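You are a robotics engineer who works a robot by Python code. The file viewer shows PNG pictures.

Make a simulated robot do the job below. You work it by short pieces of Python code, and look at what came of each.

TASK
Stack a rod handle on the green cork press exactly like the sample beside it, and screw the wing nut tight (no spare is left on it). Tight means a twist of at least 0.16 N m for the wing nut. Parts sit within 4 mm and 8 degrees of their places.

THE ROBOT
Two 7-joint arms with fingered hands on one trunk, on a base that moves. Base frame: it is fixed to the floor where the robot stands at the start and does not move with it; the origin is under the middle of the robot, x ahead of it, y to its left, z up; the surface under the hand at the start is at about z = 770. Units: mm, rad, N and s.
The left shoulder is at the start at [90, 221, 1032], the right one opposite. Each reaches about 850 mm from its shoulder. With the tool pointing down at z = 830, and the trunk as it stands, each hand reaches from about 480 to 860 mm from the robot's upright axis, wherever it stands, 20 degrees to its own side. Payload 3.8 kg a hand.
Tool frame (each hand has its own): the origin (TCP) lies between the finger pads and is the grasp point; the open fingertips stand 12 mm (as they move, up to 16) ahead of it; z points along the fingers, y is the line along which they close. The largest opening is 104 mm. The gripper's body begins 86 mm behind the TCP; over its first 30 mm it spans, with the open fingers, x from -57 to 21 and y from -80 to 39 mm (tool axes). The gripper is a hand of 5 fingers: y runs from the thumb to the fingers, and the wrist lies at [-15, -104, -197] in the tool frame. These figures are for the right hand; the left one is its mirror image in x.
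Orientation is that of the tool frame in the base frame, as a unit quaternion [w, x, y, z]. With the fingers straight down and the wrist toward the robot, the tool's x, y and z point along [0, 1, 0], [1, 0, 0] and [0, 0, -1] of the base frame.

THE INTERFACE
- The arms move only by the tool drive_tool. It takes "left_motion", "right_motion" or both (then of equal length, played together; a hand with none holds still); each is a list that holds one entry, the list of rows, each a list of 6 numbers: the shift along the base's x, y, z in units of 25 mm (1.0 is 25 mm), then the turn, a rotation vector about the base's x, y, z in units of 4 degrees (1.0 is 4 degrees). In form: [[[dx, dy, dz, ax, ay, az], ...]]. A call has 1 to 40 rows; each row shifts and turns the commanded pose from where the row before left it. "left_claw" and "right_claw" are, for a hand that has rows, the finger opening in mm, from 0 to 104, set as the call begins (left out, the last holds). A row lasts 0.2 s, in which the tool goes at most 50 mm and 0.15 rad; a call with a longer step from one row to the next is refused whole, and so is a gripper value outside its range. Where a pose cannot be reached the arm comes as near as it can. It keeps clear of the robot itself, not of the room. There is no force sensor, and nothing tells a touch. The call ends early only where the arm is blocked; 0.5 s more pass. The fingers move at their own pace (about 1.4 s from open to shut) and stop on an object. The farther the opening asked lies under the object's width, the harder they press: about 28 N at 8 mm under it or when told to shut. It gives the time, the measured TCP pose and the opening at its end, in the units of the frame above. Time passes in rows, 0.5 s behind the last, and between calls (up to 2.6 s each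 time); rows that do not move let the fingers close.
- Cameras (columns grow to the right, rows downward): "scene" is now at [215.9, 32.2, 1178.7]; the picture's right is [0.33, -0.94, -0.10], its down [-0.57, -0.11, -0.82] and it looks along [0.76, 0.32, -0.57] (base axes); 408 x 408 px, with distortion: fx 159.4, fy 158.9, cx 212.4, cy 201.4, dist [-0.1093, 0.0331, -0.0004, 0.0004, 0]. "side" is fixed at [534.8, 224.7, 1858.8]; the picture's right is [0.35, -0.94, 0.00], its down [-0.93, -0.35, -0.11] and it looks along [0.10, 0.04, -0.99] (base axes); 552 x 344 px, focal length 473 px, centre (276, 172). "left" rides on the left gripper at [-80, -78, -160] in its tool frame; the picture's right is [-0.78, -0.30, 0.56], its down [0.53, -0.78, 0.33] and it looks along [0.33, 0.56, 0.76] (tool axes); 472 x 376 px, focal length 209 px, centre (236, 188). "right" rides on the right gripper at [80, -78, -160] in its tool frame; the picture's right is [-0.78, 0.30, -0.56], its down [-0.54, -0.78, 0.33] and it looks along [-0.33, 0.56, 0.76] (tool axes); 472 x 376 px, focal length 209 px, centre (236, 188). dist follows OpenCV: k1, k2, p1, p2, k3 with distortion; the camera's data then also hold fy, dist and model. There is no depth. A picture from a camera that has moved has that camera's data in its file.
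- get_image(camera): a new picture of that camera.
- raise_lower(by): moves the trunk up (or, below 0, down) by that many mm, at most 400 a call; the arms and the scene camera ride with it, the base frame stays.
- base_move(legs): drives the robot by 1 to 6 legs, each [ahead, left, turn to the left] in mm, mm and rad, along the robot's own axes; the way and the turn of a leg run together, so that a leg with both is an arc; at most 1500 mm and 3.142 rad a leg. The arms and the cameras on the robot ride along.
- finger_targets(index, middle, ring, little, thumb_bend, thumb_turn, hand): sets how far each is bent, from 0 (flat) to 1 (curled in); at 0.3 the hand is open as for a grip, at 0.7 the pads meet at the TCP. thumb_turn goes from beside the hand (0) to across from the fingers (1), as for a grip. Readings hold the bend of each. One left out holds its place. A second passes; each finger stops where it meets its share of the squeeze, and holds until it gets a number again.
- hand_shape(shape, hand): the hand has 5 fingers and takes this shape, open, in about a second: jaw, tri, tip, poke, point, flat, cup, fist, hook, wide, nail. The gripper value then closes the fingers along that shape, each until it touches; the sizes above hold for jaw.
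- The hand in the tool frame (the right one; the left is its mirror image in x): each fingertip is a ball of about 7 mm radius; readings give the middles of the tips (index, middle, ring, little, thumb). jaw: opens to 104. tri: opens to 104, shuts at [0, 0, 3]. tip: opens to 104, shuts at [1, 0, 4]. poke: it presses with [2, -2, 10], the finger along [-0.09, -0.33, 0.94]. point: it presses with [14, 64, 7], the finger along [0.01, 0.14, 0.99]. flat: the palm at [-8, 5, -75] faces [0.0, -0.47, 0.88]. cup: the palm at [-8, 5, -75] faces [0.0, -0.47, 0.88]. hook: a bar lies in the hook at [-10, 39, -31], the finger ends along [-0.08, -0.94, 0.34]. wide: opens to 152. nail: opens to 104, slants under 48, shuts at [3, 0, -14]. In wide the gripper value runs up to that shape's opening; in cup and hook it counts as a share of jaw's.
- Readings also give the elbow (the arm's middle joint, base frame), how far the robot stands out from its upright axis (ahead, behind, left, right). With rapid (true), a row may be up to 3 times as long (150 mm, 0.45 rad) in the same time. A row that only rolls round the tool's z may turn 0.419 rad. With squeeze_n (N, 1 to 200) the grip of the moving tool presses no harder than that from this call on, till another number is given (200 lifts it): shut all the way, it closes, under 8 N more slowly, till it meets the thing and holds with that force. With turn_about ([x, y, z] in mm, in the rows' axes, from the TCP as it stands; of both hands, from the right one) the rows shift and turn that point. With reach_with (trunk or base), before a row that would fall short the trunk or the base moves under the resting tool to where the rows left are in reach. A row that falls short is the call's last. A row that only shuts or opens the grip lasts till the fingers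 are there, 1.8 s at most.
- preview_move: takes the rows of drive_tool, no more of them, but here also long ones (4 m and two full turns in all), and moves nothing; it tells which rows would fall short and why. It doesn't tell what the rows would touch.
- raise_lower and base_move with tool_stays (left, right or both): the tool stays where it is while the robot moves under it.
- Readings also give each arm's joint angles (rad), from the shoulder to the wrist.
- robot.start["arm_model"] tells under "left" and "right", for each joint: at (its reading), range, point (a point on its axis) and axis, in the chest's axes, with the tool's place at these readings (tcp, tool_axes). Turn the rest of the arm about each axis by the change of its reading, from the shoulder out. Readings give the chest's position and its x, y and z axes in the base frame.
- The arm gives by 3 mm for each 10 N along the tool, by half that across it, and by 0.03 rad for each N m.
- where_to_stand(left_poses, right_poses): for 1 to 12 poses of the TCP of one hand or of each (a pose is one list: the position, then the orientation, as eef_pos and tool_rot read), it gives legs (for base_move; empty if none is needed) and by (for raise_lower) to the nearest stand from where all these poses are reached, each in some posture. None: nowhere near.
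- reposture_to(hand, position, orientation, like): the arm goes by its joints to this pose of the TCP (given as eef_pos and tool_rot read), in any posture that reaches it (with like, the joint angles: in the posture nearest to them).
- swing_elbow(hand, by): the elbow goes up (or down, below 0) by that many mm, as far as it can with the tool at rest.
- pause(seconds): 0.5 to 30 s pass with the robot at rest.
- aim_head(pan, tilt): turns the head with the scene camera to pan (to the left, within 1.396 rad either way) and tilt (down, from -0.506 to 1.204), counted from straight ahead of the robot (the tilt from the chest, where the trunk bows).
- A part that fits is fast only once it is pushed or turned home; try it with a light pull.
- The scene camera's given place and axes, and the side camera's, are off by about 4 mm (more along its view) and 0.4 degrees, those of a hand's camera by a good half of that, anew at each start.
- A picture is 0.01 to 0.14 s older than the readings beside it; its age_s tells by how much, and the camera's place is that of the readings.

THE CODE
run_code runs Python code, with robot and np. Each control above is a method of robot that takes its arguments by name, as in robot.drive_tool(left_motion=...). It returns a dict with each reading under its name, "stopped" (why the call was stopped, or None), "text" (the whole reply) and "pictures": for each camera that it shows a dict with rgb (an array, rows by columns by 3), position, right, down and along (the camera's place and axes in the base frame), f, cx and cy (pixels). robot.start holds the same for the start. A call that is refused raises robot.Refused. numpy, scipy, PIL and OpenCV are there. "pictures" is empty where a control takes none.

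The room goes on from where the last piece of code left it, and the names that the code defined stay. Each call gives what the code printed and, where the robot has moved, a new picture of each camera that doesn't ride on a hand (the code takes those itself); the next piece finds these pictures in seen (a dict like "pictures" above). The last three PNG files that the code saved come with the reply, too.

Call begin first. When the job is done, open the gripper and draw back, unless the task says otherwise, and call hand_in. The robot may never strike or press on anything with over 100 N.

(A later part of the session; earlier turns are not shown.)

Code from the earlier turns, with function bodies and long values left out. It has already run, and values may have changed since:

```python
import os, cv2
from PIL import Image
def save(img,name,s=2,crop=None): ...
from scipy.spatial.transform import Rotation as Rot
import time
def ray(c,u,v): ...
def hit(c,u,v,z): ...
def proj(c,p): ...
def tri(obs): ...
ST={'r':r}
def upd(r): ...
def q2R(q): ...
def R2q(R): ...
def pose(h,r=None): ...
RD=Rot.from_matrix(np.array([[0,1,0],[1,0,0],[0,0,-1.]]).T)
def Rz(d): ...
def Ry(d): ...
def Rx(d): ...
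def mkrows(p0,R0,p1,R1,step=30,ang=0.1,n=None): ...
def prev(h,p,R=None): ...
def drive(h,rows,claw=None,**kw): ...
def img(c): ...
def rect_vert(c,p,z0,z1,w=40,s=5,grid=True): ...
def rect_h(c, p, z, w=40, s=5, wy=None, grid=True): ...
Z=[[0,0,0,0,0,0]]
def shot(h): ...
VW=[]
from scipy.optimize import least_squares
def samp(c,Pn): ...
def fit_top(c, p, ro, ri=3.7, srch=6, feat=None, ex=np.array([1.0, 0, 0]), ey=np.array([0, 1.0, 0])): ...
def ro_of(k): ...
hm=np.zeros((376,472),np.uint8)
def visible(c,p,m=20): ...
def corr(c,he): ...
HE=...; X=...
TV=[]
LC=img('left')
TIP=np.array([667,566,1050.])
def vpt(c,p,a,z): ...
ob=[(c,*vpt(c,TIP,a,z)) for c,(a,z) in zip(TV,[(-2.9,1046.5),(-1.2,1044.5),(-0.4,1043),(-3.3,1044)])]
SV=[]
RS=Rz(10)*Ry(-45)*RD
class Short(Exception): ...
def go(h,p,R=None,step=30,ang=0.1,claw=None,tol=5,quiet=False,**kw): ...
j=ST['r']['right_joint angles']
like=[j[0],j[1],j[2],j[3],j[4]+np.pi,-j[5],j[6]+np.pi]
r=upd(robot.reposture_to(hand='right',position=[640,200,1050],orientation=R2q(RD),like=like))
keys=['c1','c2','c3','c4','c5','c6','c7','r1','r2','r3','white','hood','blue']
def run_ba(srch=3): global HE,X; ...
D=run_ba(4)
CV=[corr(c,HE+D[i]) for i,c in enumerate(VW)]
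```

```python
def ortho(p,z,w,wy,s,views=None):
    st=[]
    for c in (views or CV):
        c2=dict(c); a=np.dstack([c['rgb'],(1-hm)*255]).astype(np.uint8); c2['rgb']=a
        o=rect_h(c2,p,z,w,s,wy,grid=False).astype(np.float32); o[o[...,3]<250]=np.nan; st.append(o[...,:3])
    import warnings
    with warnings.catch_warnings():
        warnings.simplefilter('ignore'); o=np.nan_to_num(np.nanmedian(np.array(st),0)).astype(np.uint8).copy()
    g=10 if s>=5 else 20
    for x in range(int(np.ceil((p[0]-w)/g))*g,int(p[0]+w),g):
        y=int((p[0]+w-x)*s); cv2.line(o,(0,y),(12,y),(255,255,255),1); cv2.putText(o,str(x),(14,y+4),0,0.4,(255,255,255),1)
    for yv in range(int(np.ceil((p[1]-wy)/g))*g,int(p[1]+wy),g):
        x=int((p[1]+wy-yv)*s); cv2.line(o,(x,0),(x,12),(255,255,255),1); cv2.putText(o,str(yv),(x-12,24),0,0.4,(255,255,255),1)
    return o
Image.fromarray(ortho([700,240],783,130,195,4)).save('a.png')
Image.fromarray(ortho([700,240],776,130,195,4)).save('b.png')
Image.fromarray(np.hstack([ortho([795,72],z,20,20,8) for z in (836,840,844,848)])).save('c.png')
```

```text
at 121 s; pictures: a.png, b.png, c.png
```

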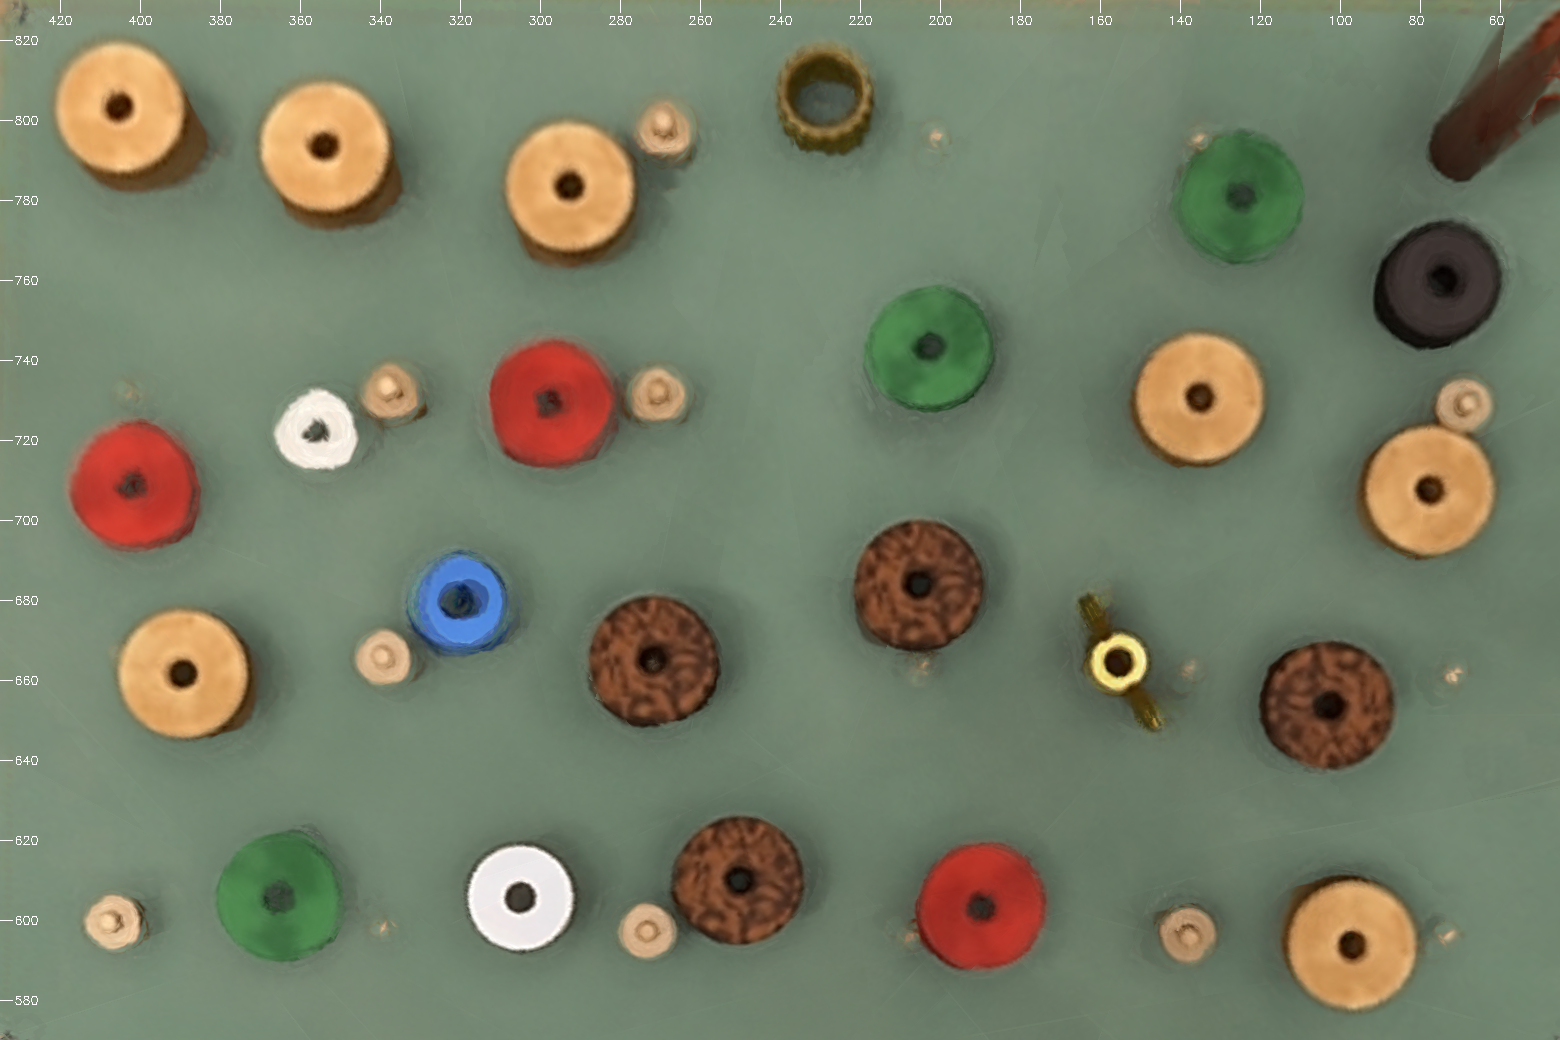

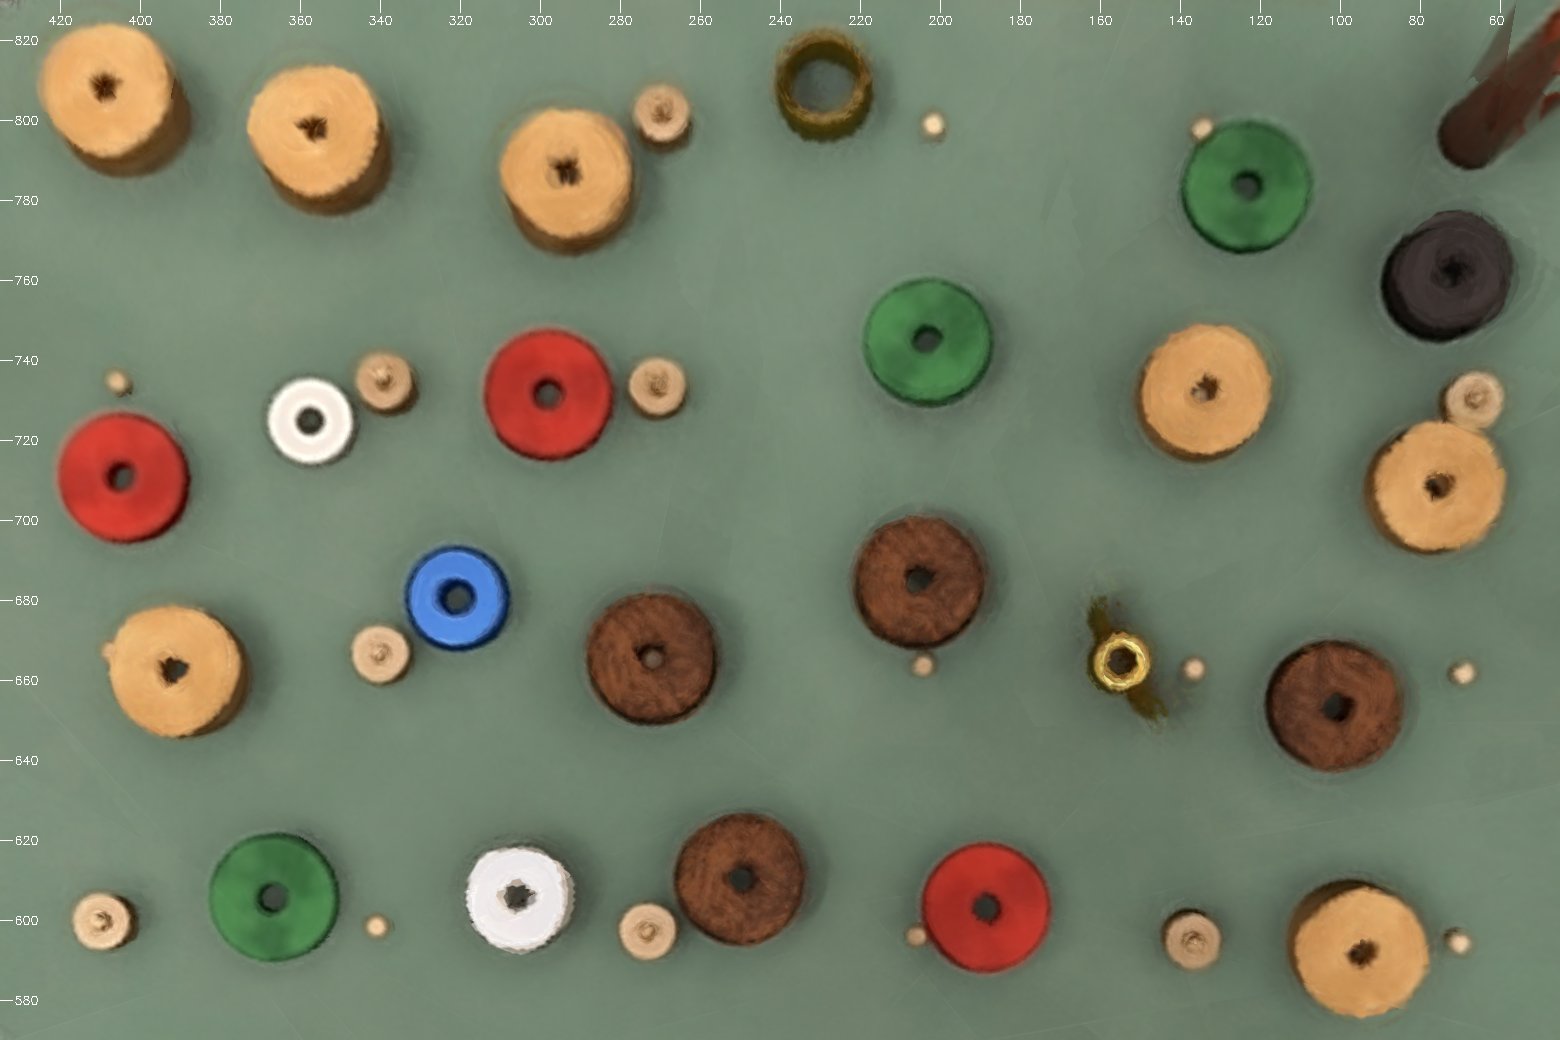

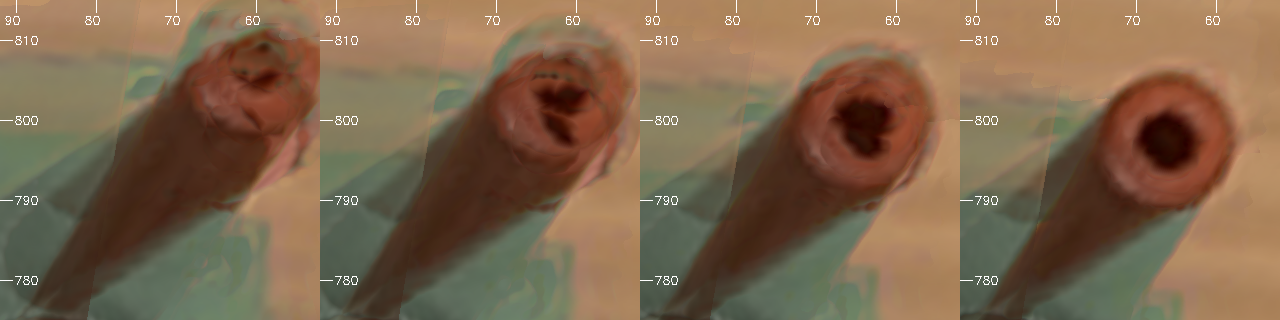

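```python
X.update(black=np.array([759.8,74,784]),gold=np.array([806.7,228.7,782]),b1=np.array([665.2,271.7,783]),b2=np.array([610,250,783.]),b3=np.array([684,205.5,783]),b4=np.array([653.5,102.7,783]),
 nut=np.array([664.5,155.5,781]),g1=np.array([605.7,366.7,776.5]),g3=np.array([783.7,123.5,776.5]),g2=np.array([744,202.7,779]),r2=np.array([731.5,298,776.5]),r3=np.array([603,188.3,776.5]),barrel=np.array([796.5,66.8,849.5]))
CMD={}
def sync(h): CMD[h]=pose(h)
sync('right'); sync('left')
LOG=[]
def mv(h,p=None,R=None,step=30,ang=0.1,claw=None,tol=5,quiet=False,d=None,n=None,**kw):
    p0,R0=CMD[h]; R=R0 if R is None else R
    p=p0+np.array(d,float) if d is not None else (p0 if p is None else np.array(p,float))
    rows=mkrows(p0,R0,p,R,step,ang,n)
    for i in range(0,len(rows),40):
        r=drive(h,rows[i:i+40],claw,**kw)
        if r.get('stopped'): break
    CMD[h]=(p,R)
    p1,R1=pose(h); rv=np.degrees((R1*R.inv()).as_rotvec())
    LOG.append((h,p1-p,rv))
    if not quiet: print(h,'cmd',p.round(1),'err',np.round(p1-p,1),'ang',rv.round(1),'w',r[h+'_width'])
    if r.get('stopped') or np.linalg.norm(p1-p)>tol or np.linalg.norm(rv)>3:
        print(r['text']); sync(h); raise Short('fell short')
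    return r
RB=Rz(-95)*RD
prev('right',[760,74,783],RB)
mv('right',[720,200,920],Rz(-60)*RD)
mv('right',[760,74,900],RB,claw=38)
for dd in ([0,0,10],[0,0,-10],[10,0,0],[-10,0,0],[0,10,0],[0,-10,0],[0,0,1],[0,0,-1]): mv('right',d=dd)
mv('right',[760,74,865],RB)
c=corr(shot('right'),HE); save(c,'a.png',4,(110,130,350,340))
```

```text
every row is in reach
right fingertips at the last pose, as now bent (base frame): [[765.0, 40.0, 778.0], [748.0, 42.0, 778.0], [736.0, 82.0, 837.0], [725.0, 84.0, 844.0], [763.0, 105.0, 779.0]]
right cmd [720. 200. 920.] err [ 0.3 -1.2 -0.5] ang [-0.   0.5 -0.3] w 49.2
right cmd [760.  74. 900.] err [ 0.7 -2.  -1.8] ang [ 0.1  0.6 -0.2] w 38.5
right cmd [760.  74. 910.] err [-0.8 -3.4 -1.1] ang [-0.2  0.5 -0.2] w 38.5
right cmd [760.  74. 900.] err [ 0.1 -1.   0.2] ang [-0.2  0.6 -0.2] w 38.5
right cmd [770.  74. 900.] err [-0.2 -1.7 -1.5] ang [-0.1  0.6 -0.2] w 38.5
right cmd [760.  74. 900.] err [ 1.2 -2.3 -1.4] ang [-0.1  0.3 -0.2] w 38.5
right cmd [760.  84. 900.] err [-0.3 -1.9 -0.9] ang [-0.2  0.4 -0.2] w 38.5
right cmd [760.  74. 900.] err [-0.1 -2.7 -1.1] ang [-0.2  0.5 -0.2] w 38.5
right cmd [760.  74. 901.] err [ 0.2 -2.4 -1.6] ang [-0.2  0.5 -0.2] w 38.5
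right cmd [760.  74. 900.] err [ 0.  -2.3 -1.2] ang [-0.2  0.5 -0.2] w 38.5
right cmd [760.  74. 865.] err [-1.  -1.9 -1.1] ang [-0.2  0.5 -0.2] w 38.5
at 129 s; pictures: scene, side, a.png
```

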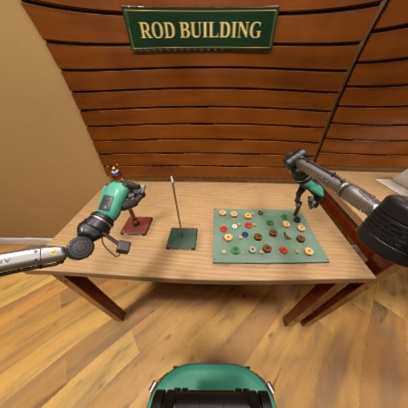

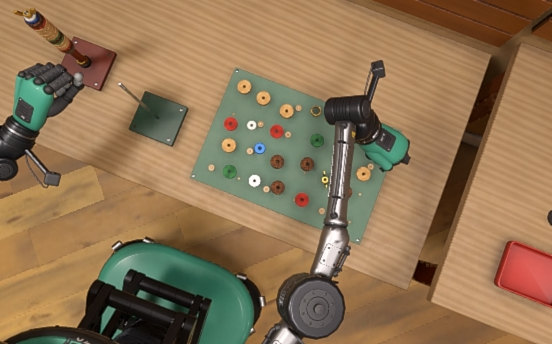

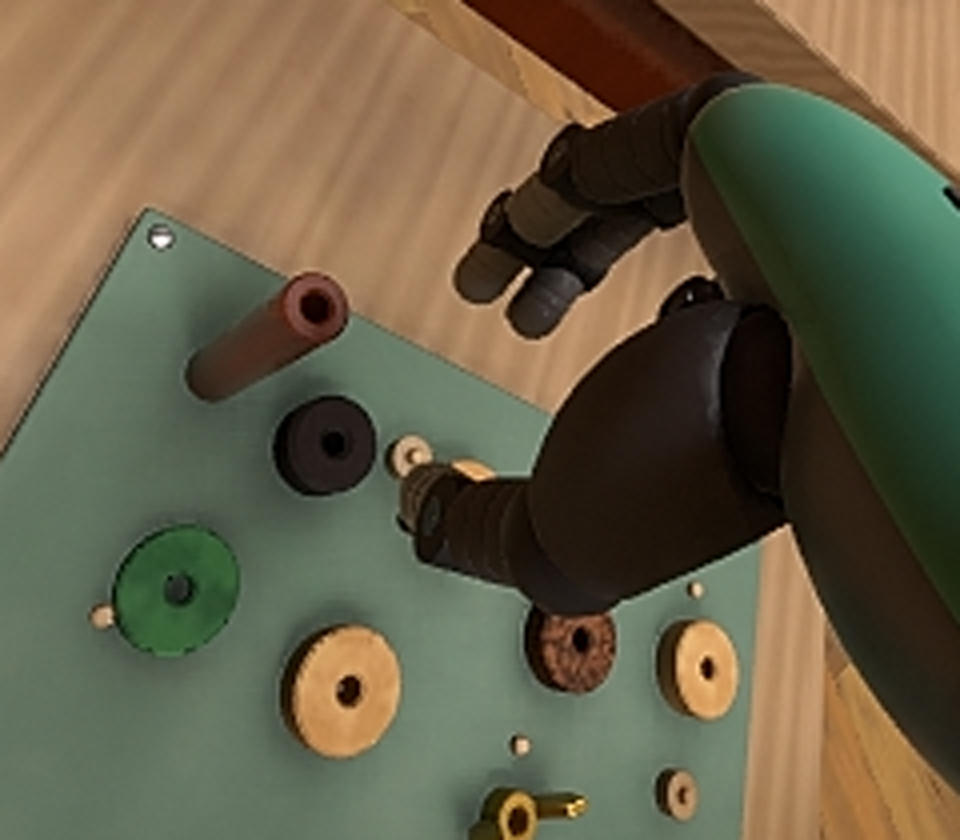

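```python
def rebase(h,n=4):
    L=[l for l in LOG if l[0]==h][-n:]
    e=np.mean([l[1] for l in L],0); rv=np.mean([l[2] for l in L],0)
    p,R=CMD[h]; CMD[h]=(p+e,Rot.from_rotvec(np.radians(rv))*R)
    for i,l in enumerate(LOG):
        if l[0]==h: LOG[i]=(h,l[1]-e,l[2]-rv)
    return e
rebase('right',9)
def at_part(k,R,z): return np.r_[X[k][:2],z]-R.apply([0.4,0.8,0])
def mark(c,pts,s=5,crop=(150,170,300,310)):
    a=cv2.resize(np.ascontiguousarray(c['rgb'][crop[1]:crop[3],crop[0]:crop[2]]),None,fx=s,fy=s,interpolation=cv2.INTER_CUBIC)
    for p in pts:
        u,v=(proj(c,p)-crop[:2])*s; cv2.drawMarker(a,(int(round(u)),int(round(v))),(0,255,255),cv2.MARKER_CROSS,9,1)
    return a
def tips(h='right'):
    p,R=CMD[h]; return [p+R.apply(t) for t in ST['r'][h+'_fingertips']]
mv('right',at_part('black',RB,830),RB,step=12)
c1=corr(shot('right'),HE); a1=mark(c1,[X['black'],X['barrel']]+tips(),crop=(130,150,280,290))
mv('right',at_part('black',RB,800),RB,step=10)
c=corr(shot('right'),HE); a2=mark(c,[X['black'],X['barrel']]+tips(),crop=(150,150,300,290))
Image.fromarray(np.hstack([a1,a2])).save('a.png')
```

```text
right cmd [759.5  74.8 830. ] err [ 0.3  0.6 -1. ] ang [-0.1  0.  -0. ] w 38.5
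right cmd [759.5  74.8 800. ] err [-0.1  0.6 -0.2] ang [ 0.5 -0.  -0.2] w 38.5
at 131 s; pictures: scene, side, a.png
```

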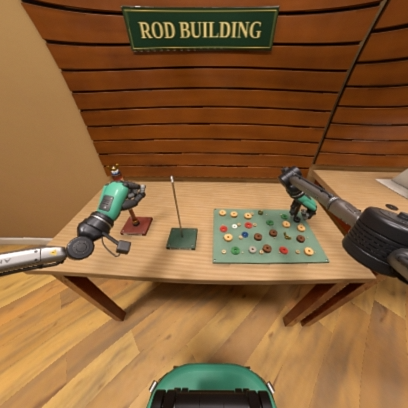

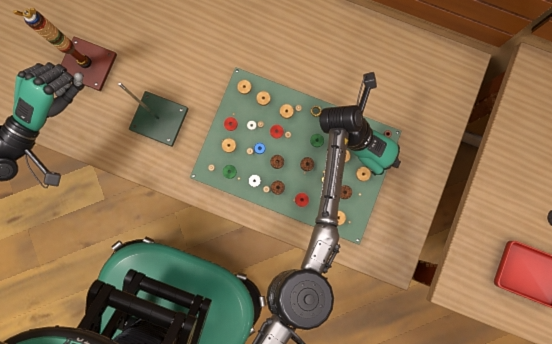

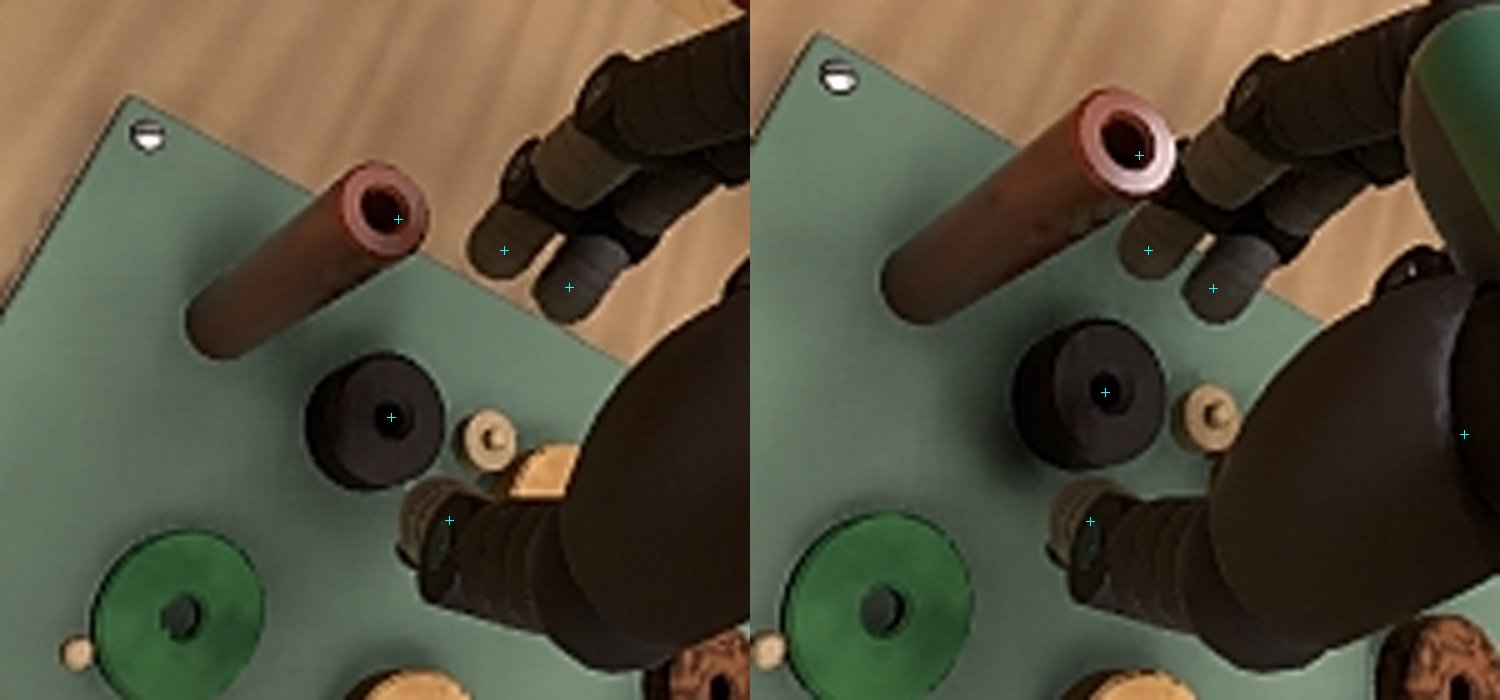

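```python
bo=[(c1,130+383/5,150+209/5),(c,150+(1126-750)/5,150+143/5)]
mv('right',at_part('black',RB,783),RB,step=6)
ca=corr(shot('right'),HE)
r=drive('right',Z,0,squeeze_n=8); print(r['right_width'],r['right_fingertips'])
cb=corr(shot('right'),HE)
mv('right',d=[0,0,24],step=8)
mv('right',d=[0,0,90],step=20)
cc=corr(shot('right'),HE); print(ST['r']['right_fingertips'])
Image.fromarray(np.hstack([mark(x,[],5,(190,170,290,290)) for x in (ca,cb,cc)])).save('a.png')
```

```text
right cmd [759.5  74.8 783. ] err [0.7 1.6 0.4] ang [ 0.5 -0.  -0.2] w 38.5
24.6 [[9.0, 20.2, 4.0], [-9.4, 20.2, 4.2], [-25.3, -6.7, -57.3], [-35.5, -7.4, -62.6], [0.4, -18.3, 2.8]]
right cmd [759.5  74.8 807. ] err [-0.6  0.8  0.4] ang [ 0.5 -0.  -0.2] w 25.2
right cmd [759.5  74.8 897. ] err [-0.4  0.5 -0.1] ang [ 0.5 -0.  -0.2] w 25.2
[[7.6, 20.4, 2.6], [-8.0, 19.4, 4.3], [-25.7, -5.4, -64.4], [-37.2, -6.9, -71.5], [0.4, -18.3, 2.8]]
at 136 s; pictures: scene, side, a.png
```

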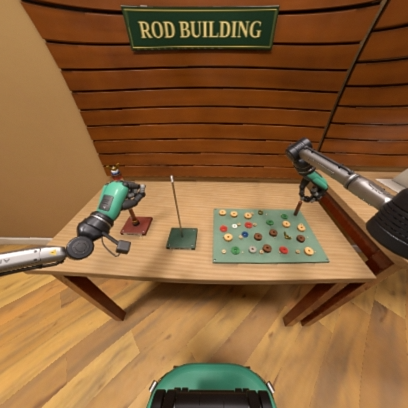

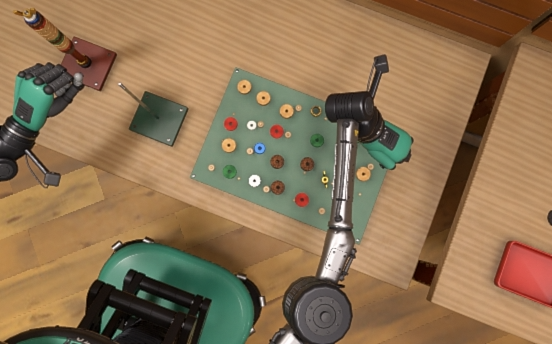

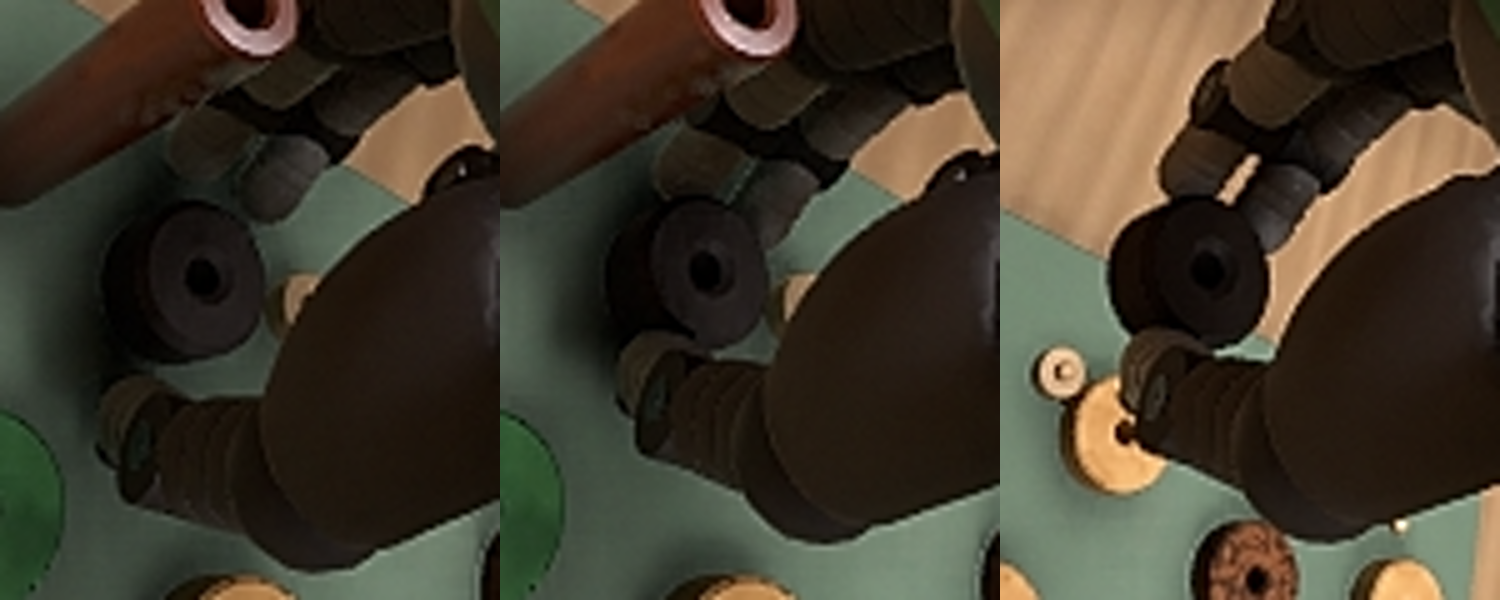

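```python
print(tri(bo+[(CV[i],*proj(CV[i],[797.3,66,848.5])) for i in (6,12)]))
RP=Rz(25)*RD
ob=[(corr(c0,HE-HE0),u,v) for c0,u,v in ob] if False else ob
mv('right',[700,250,1050],Rz(-20)*RD)
mv('right',[665,450,1110],RP)
mv('right',[665,567,1110],RP,step=20)
mv('right',[665,567,1098],RP,step=20)
c=corr(shot('right'),HE); l=img('left')
Image.fromarray(np.hstack([mark(c,[],7,(180,180,280,280)),mark(l,[],7,(250,40,350,140))])).save('a.png')
```

```text
(array([798.39572277,  65.17728175, 847.35447331]), [array([0.4, 0.2]), array([-0.6,  0.3]), array([ 0.2, -0. ]), array([ 0.1, -0.1])])
right cmd [ 700.  250. 1050.] err [ 2.   1.3 -0.4] ang [0.3 0.2 0. ] w 25.2
right cmd [ 665.  450. 1110.] err [0. 2. 0.] ang [-0.   0.4  0.1] w 24.0
right cmd [ 665.  567. 1110.] err [ 0.4 -0.4 -1.3] ang [ 0.2  0.4 -0.1] w 21.4
right cmd [ 665.  567. 1098.] err [ 2.5  1.6 -0.1] ang [ 0.2  0.3 -0.1] w 21.4
at 144 s; pictures: scene, side, a.png
```

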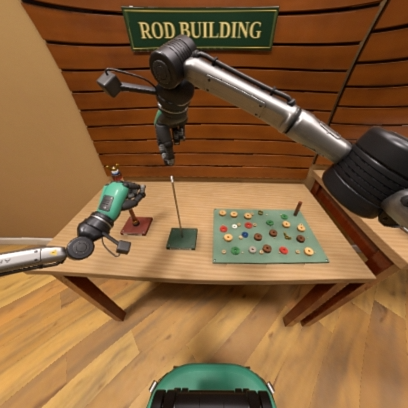

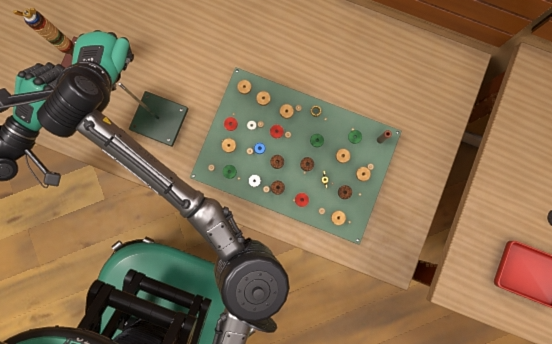

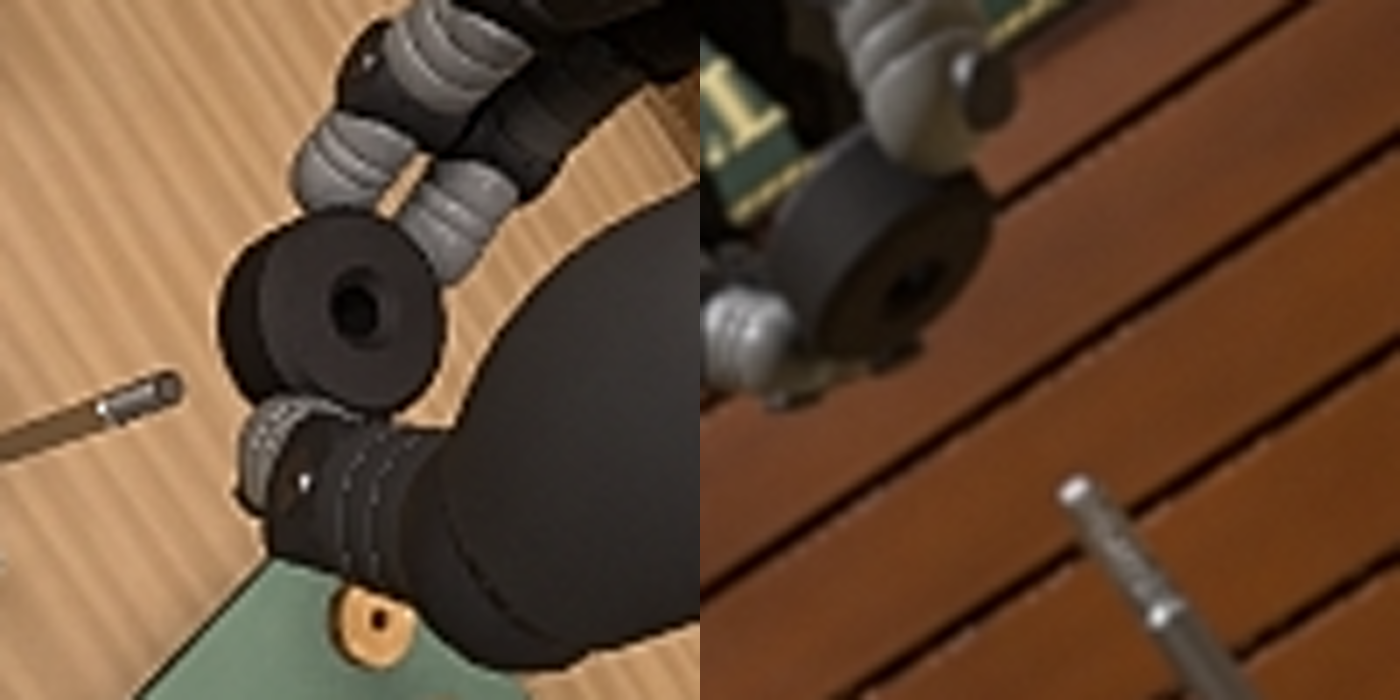

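```python
print(ST['r']['right_fingertips'],ST['r']['right_bend'])
HEold=np.array([2.93,-0.62,-2.69,-0.16,0.63,-0.04])
ob2=[(corr(c0,HE-HEold),u,v) for c0,u,v in ob]
tipR=np.array([180+170/7,180+384/7]); tipL=np.array([250+376/7,40+487/7])
print(tri(ob2+[(c,*tipR)])); print(tri(ob2+[(c,*tipR),(l,*tipL)]))
TIP=np.array([665.5,567.8,1048.5])
def anchor(c,uv,p=None):
    p=TIP if p is None else p
    d=ray(c,*uv); c=dict(c); v=p-c['position']; c['position']=c['position']+(v-d*(v@d)); return c
cA=anchor(c,tipR); lA=anchor(l,tipL); print(cA['position']-c['position'],lA['position']-l['position'])
def circ(p,n,r,N=60):
    n=np.array(n,float)/np.linalg.norm(n); a=np.cross(n,[0,1,0.]); a/=np.linalg.norm(a); b=np.cross(n,a)
    th=np.linspace(0,2*np.pi,N,endpoint=False); return p+r*(np.cos(th)[:,None]*a+np.sin(th)[:,None]*b)
def overlay(c,curves,cen,half=40,s=8,gain=1.0):
    u0,v0=(proj(c,cen)-half).astype(int); u0=max(u0,0); v0=max(v0,0)
    a=np.zeros((2*half,2*half,3),np.uint8); b=c['rgb'][v0:v0+2*half,u0:u0+2*half]; a[:b.shape[0],:b.shape[1]]=b
    a=cv2.resize(a,None,fx=s,fy=s,interpolation=cv2.INTER_CUBIC)
    a=(255*(a/255.)**(1/gain)).astype(np.uint8)
    for cu in curves:
        for u,v in (proj(c,np.atleast_2d(cu))-[u0,v0])*s: cv2.circle(a,(int(u),int(v)),1,(0,255,255),-1)
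    return a
p,R=CMD['right']
top=hit(cA,180+352/7,180+308/7,1099); bot=hit(lA,250+208/7,40+285/7,1085); print(top,bot)
cur=[circ(top,[0,0,1],14),circ(top-[0,0,14],[0,0,1],14),circ(top,[0,0,1],5.5,20),circ(top-[0,0,14],[0,0,1],5.5,20),TIP,circ(TIP-[0,0,21],[0,0,1],3,12)]
Image.fromarray(np.hstack([overlay(cA,cur,top-[0,0,20],gain=1.8),overlay(lA,cur,top-[0,0,25],gain=1.8)])).save('a.png')
```

```text
[[8.0, 20.1, 3.4], [-8.8, 19.0, 4.2], [-24.9, -3.7, -64.5], [-37.2, -6.9, -71.5], [-0.3, -18.3, 2.9]] [0.6, 0.61, 1.0, 1.0, 0.63, 1.0]
(array([ 664.32573908,  568.16665488, 1048.69481714]), [array([ 0. , -0.1]), array([-0.2,  0.3]), array([-0.1,  0.2]), array([ 0.5, -0.2]), array([0., 0.])])
(array([ 664.46653724,  568.56631588, 1048.73495237]), [array([-0.1, -0.5]), array([-0.4, -0.1]), array([-0.4, -0.1]), array([ 0.4, -0.6]), array([-0.1, -0.4]), array([ 2.1, -1.4])])
[ 0.85991802 -0.25719694  0.46190062] [-0.66692413 -2.32684835 -0.74971642]
[ 668.13458347  568.04798333 1099.        ] [ 665.15252109  570.0991669  1085.        ]
at 144 s; pictures: a.png
```

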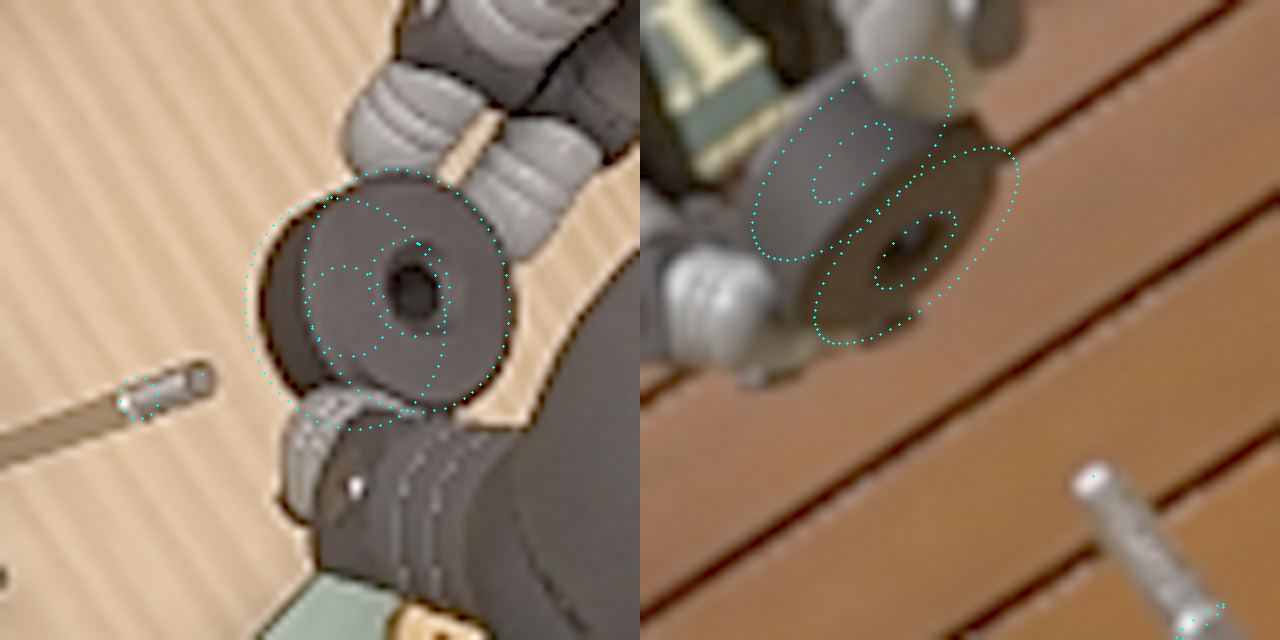

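```python
from scipy.optimize import minimize
from scipy.ndimage import gaussian_filter
def patch(c,uv,hw,s=6):
    g=np.arange(-hw*s,hw*s+1)/s
    U,V=np.meshgrid(uv[0]+g-0.5,uv[1]+g-0.5)
    return cv2.remap(c['rgb'],U.astype(np.float32),V.astype(np.float32),cv2.INTER_CUBIC).astype(np.float32)
TPL={'r':(patch(c,tipR+[-2,0.7],5),np.array([-2,0.7])),'l':(patch(l,tipL+[1.5,2],6),np.array([1.5,2]))}
def find_tip(c,k,srch=6):
    T,off=TPL[k]; hw=(T.shape[0]-1)//12
    g=proj(c,TIP)+off; I=patch(c,g,hw+srch)
    m=cv2.matchTemplate(I,T,cv2.TM_CCOEFF_NORMED); _,s,_,loc=cv2.minMaxLoc(m)
    return g+np.array(loc)/6-srch-off,s
def edge_score(c,Pc,Nn,cap=45):
    # Pc curve points (closed), colour step across the curve in the picture
    uv=proj(c,Pc); t=np.roll(uv,-1,0)-np.roll(uv,1,0); nn=np.stack([t[:,1],-t[:,0]],1); nn/=np.linalg.norm(nn,axis=1)[:,None]+1e-9
    a=c['_g']; q=np.r_[uv+0.8*nn,uv-0.8*nn]-0.5
    v=cv2.remap(a,q[None,:,0].astype(np.float32),q[None,:,1].astype(np.float32),cv2.INTER_LINEAR)[0]
    d=np.linalg.norm(v[:len(uv)]-v[len(uv):],axis=1)
    return (cap*np.tanh(d/cap))[Nn].sum() if Nn is not None else (cap*np.tanh(d/cap)).sum()
def prep(c):
    c['_g']=cv2.GaussianBlur((255*(c['rgb']/255.)**0.6).astype(np.float32),(0,0),0.5); return c
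def ring_curves(x,r,h,ri):
    n=np.array([x[3]/57.3,x[4]/57.3,1.]); n/=np.linalg.norm(n); m=np.array(x[:3])
    return n,m+n*h/2,m-n*h/2
def ring_score(x,cs,r,h,ri):
    n,t,b=ring_curves(x,r,h,ri); s=0
    for c in cs:
        up=(c['position']-t)@n>0
        near,far=(t,b) if up else (b,t)
        s+=edge_score(c,circ(near,n,r,72),None)+edge_score(c,circ(near,n,ri,32),None)
        Pf=circ(far,n,r,72); v=c['position']-far; v-=n*(v@n); v/=np.linalg.norm(v)
        s+=edge_score(c,Pf,((Pf-far)@v>0))
    return s
def fit_ring(cs,m0,r,h,ri=3.9,tries=14,sp=1.5):
    for c in cs: prep(c)
    rng=np.random.default_rng(0); best=None
    f=lambda x:-ring_score(x,cs,r,h,ri)+0.3*(x[3]**2+x[4]**2)
    for i in range(tries):
        x0=np.r_[m0,0,0]+(rng.normal(size=5)*[sp,sp,sp,3,3] if i else 0)
        o=minimize(f,x0,method='Nelder-Mead',options=dict(initial_simplex=x0+np.vstack([np.zeros(5),np.diag([1,1,1,4,4])]),xatol=0.03,fatol=0.5,maxfev=500))
        if best is None or o.fun<best.fun: best=o
    return best.x,-best.fun
def look(r,h,dz,ri=3.9,name='a.png',gain=1.3,fit=True,m0=None):
    # dz: ring middle relative to the TCP
    c=corr(shot('right'),HE); l=img('left')
    (ur,sr),(ul,sl)=find_tip(c,'r'),find_tip(l,'l')
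    cA=anchor(c,ur) if sr>0.7 else c; lA=anchor(l,ul) if sl>0.7 else l
    p,R=CMD['right']; 
    if m0 is None: m0=p+R.apply([0.4,1.0,0])+[0,0,dz]+OFFW
    x,s=fit_ring([cA,lA],m0,r,h,ri)
    n,t,b=ring_curves(x,r,h,ri)
    print('tipscore',round(sr,2),round(sl,2),'shift',(cA['position']-c['position']).round(1),(lA['position']-l['position']).round(1),'| ring',x.round(1),'score',int(s),'bottom-tip',(b-TIP).round(1),'mid-tcp',(x[:3]-p).round(1))
    cur=[circ(t,n,r),circ(b,n,r),circ(t,n,ri,16),circ(b,n,ri,16),TIP]
    mid=(x[:3]+TIP)/2+[0,0,4]
    ST['ov']=np.hstack([overlay(cA,cur[:3]+[TIP],mid,gain=gain),overlay(lA,cur[:2]+cur[3:],mid,gain=gain)])
    if name: Image.fromarray(ST['ov']).save(name)
    ST['cA'],ST['lA']=cA,lA
    return x,b,n
OFFW=np.array([1.5,0.5,0])
t0=time.time(); x,b,n=look(14,12,-4,5.2,gain=1.8); print(time.time()-t0)
mv('right',d=[*(TIP-b)[:2],0])
x,b,n=look(14,12,-4,5.2,gain=1.8,name='b.png')
```

```text
tipscore 1.0 1.0 shift [ 0.8 -0.3  0.4] [-0.7 -2.3 -0.7] | ring [6.6850e+02 5.6840e+02 1.0933e+03 8.0000e-01 2.0000e-01] score 7595 bottom-tip [ 2.9  0.6 38.8] mid-tcp [ 3.5  1.4 -4.7]
5.976268529891968
right cmd [ 662.1  566.4 1098. ] err [ 0.2  0.5 -1.1] ang [ 0.2  0.3 -0.1] w 21.8
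tipscore 0.94 0.97 shift [ 1.2 -0.8  0.7] [-0.6 -2.  -0.7] | ring [ 6.6580e+02  5.6780e+02  1.0934e+03  2.0000e-01 -2.0000e-01] score 7839 bottom-tip [ 0.3  0.  38.9] mid-tcp [ 3.7  1.4 -4.6]
at 144 s; pictures: scene, side, a.png, b.png
```

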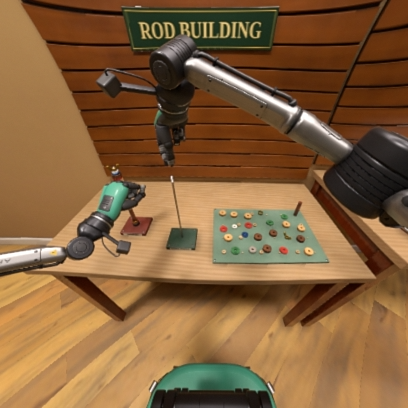

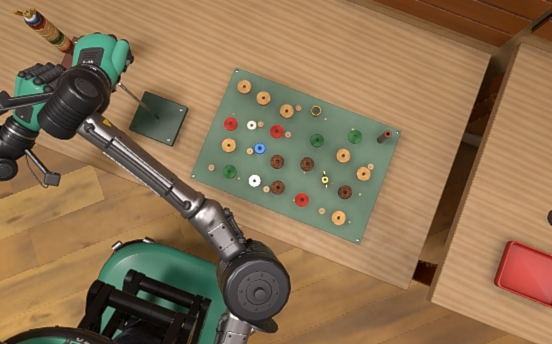

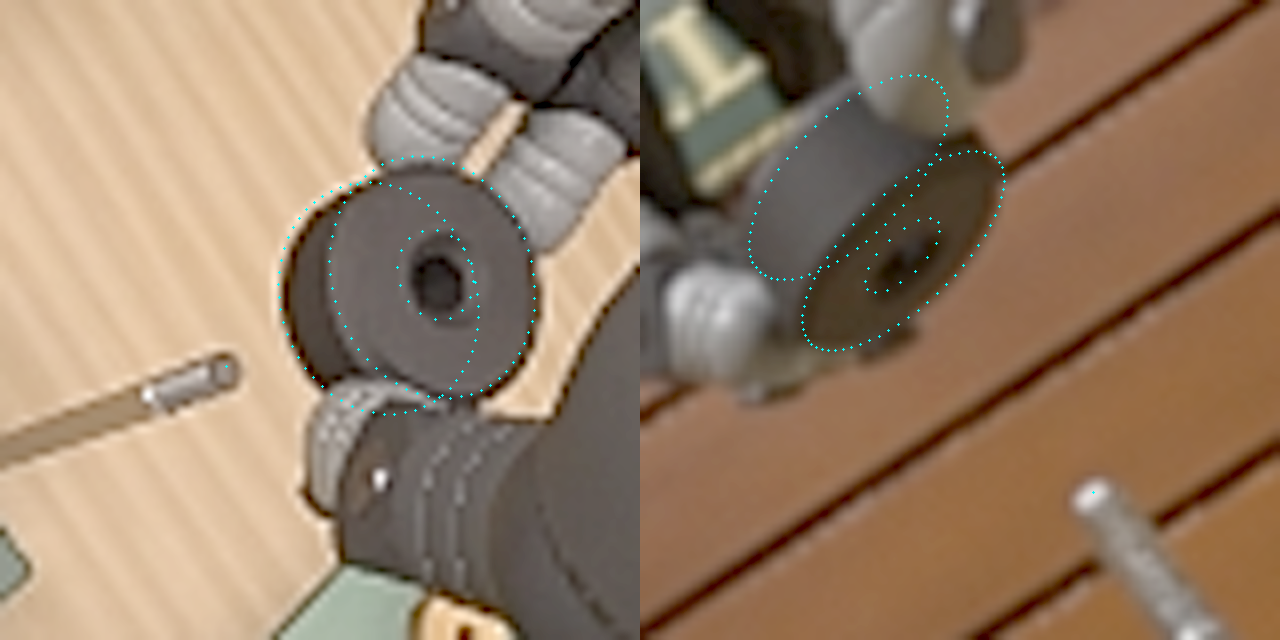

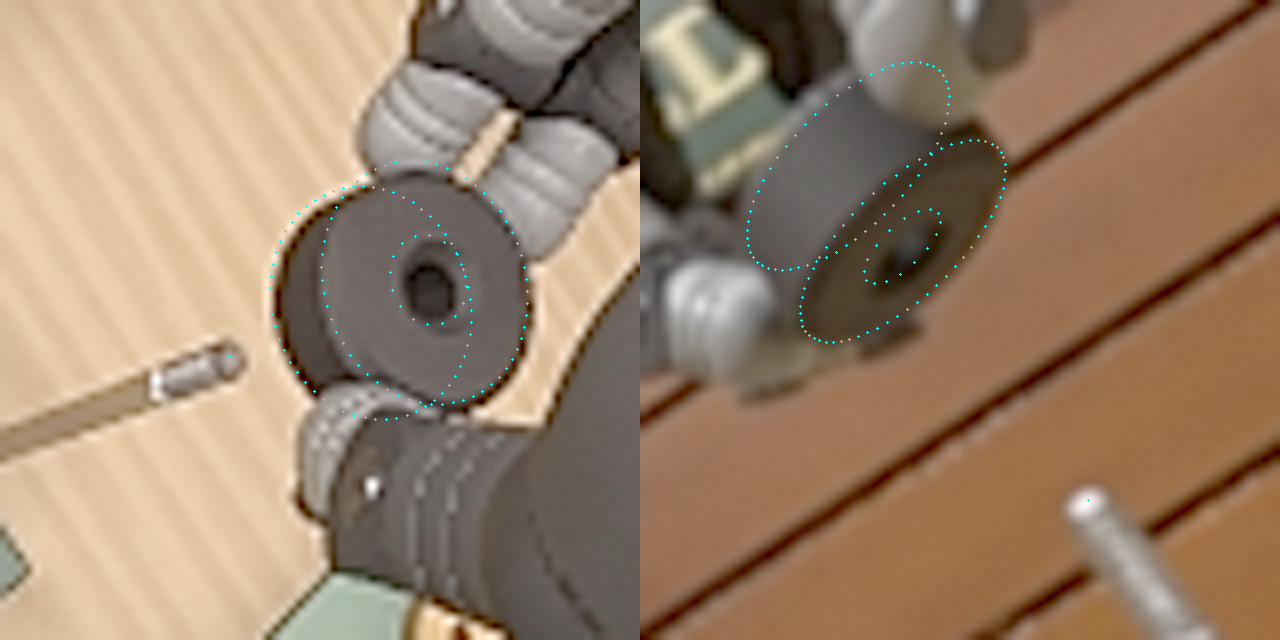

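```python
np.set_printoptions(suppress=True)
def both(half=32,s=6,gain=1.5):
    c=corr(shot('right'),HE); l=img('left'); p,R=CMD['right']
    return np.vstack([overlay(c,[],p+[0,0,-4],half,s,gain),overlay(l,[],TIP+[0,0,2],half,s,gain)])
mv('right',d=[-0.2,0.3,-35],step=10); o=[both()]
mv('right',d=[0,0,-8],step=2); o.append(both())
Image.fromarray(np.hstack(o)).save('a.png')
```

```text
right cmd [ 661.9  566.7 1063. ] err [ 2.9  1.1 -1.3] ang [ 0.2  0.4 -0.1] w 21.8
right cmd [ 661.9  566.7 1055. ] err [ 0.4 -0.  -0.3] ang [ 0.2  0.3 -0.1] w 22.9
at 146 s; pictures: scene, side, a.png
```

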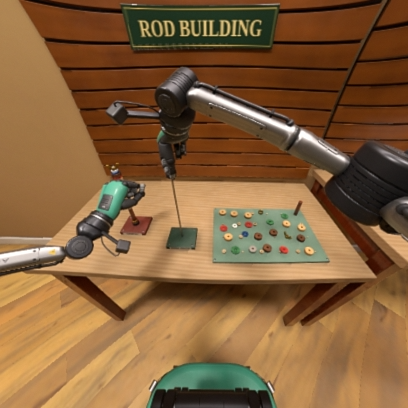

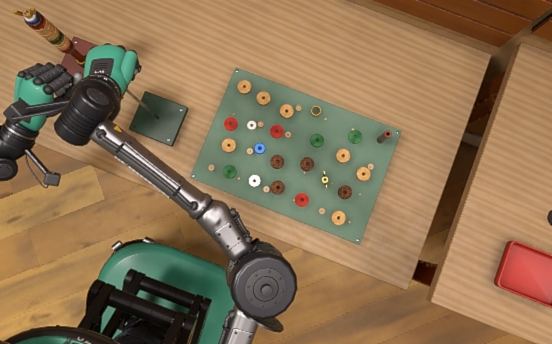

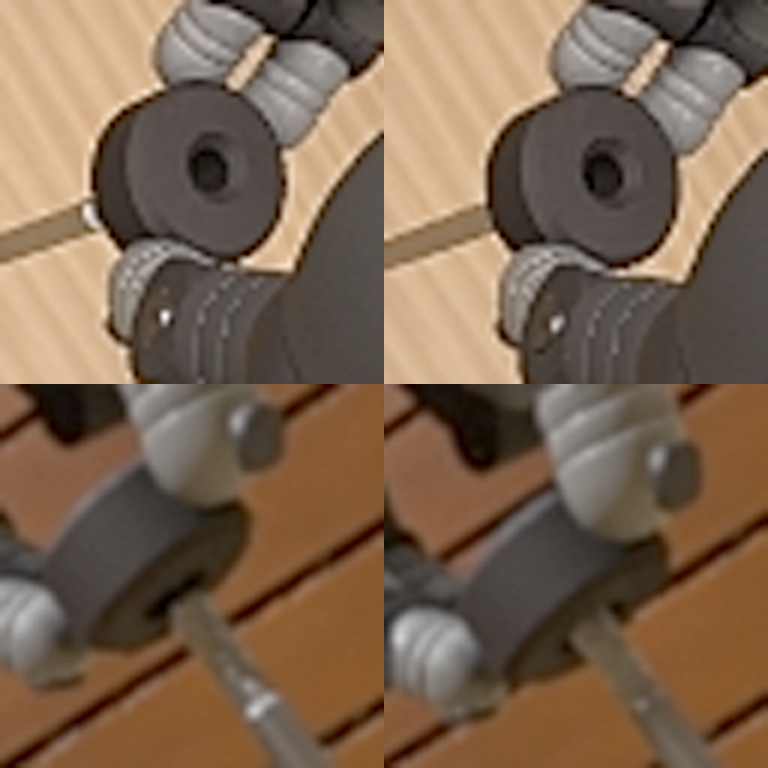

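```python
mv('right',d=[0,0,-14],step=3); o=[both()]
mv('right',d=[0,0,-22],step=4); o.append(both())
Image.fromarray(np.hstack(o)).save('a.png')
```

```text
right cmd [ 661.9  566.7 1041. ] err [ 0.7  1.1 -0.9] ang [ 0.2  0.3 -0.1] w 23.2
right cmd [ 661.9  566.7 1019. ] err [ 2.3  0.7 -0.7] ang [ 0.2  0.4 -0.1] w 23.2
at 149 s; pictures: scene, side, a.png
```

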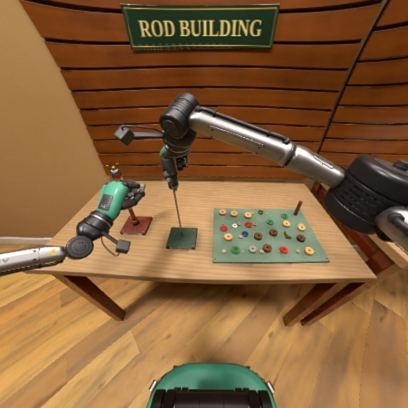

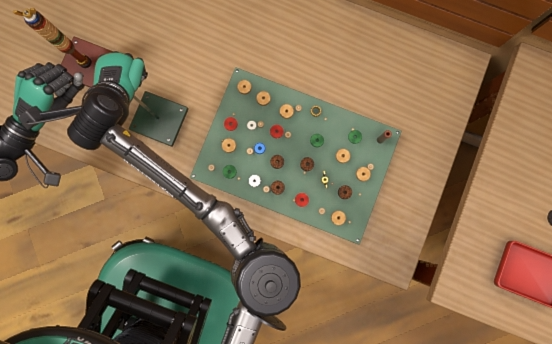

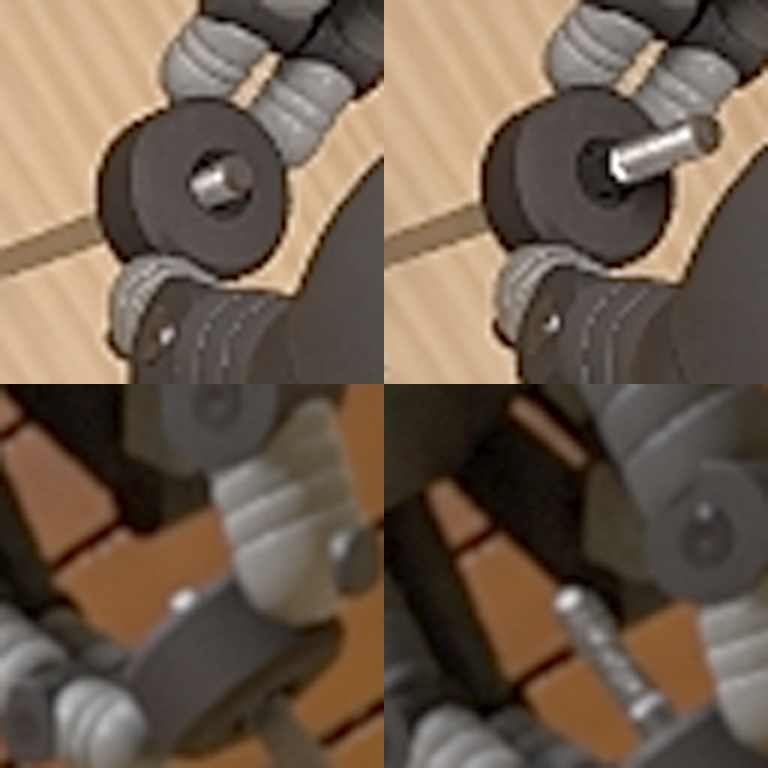

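```python
drive('right',Z,46)
mv('right',d=[0,0,80],step=20)
c=corr(shot('right'),HE)
save(c,'a.png',6,(90,190,230,310))
```

```text
right cmd [ 661.9  566.7 1099. ] err [ 0.4  1.4 -0.3] ang [ 0.2  0.4 -0.1] w 45.4
at 152 s; pictures: scene, side, a.png
```

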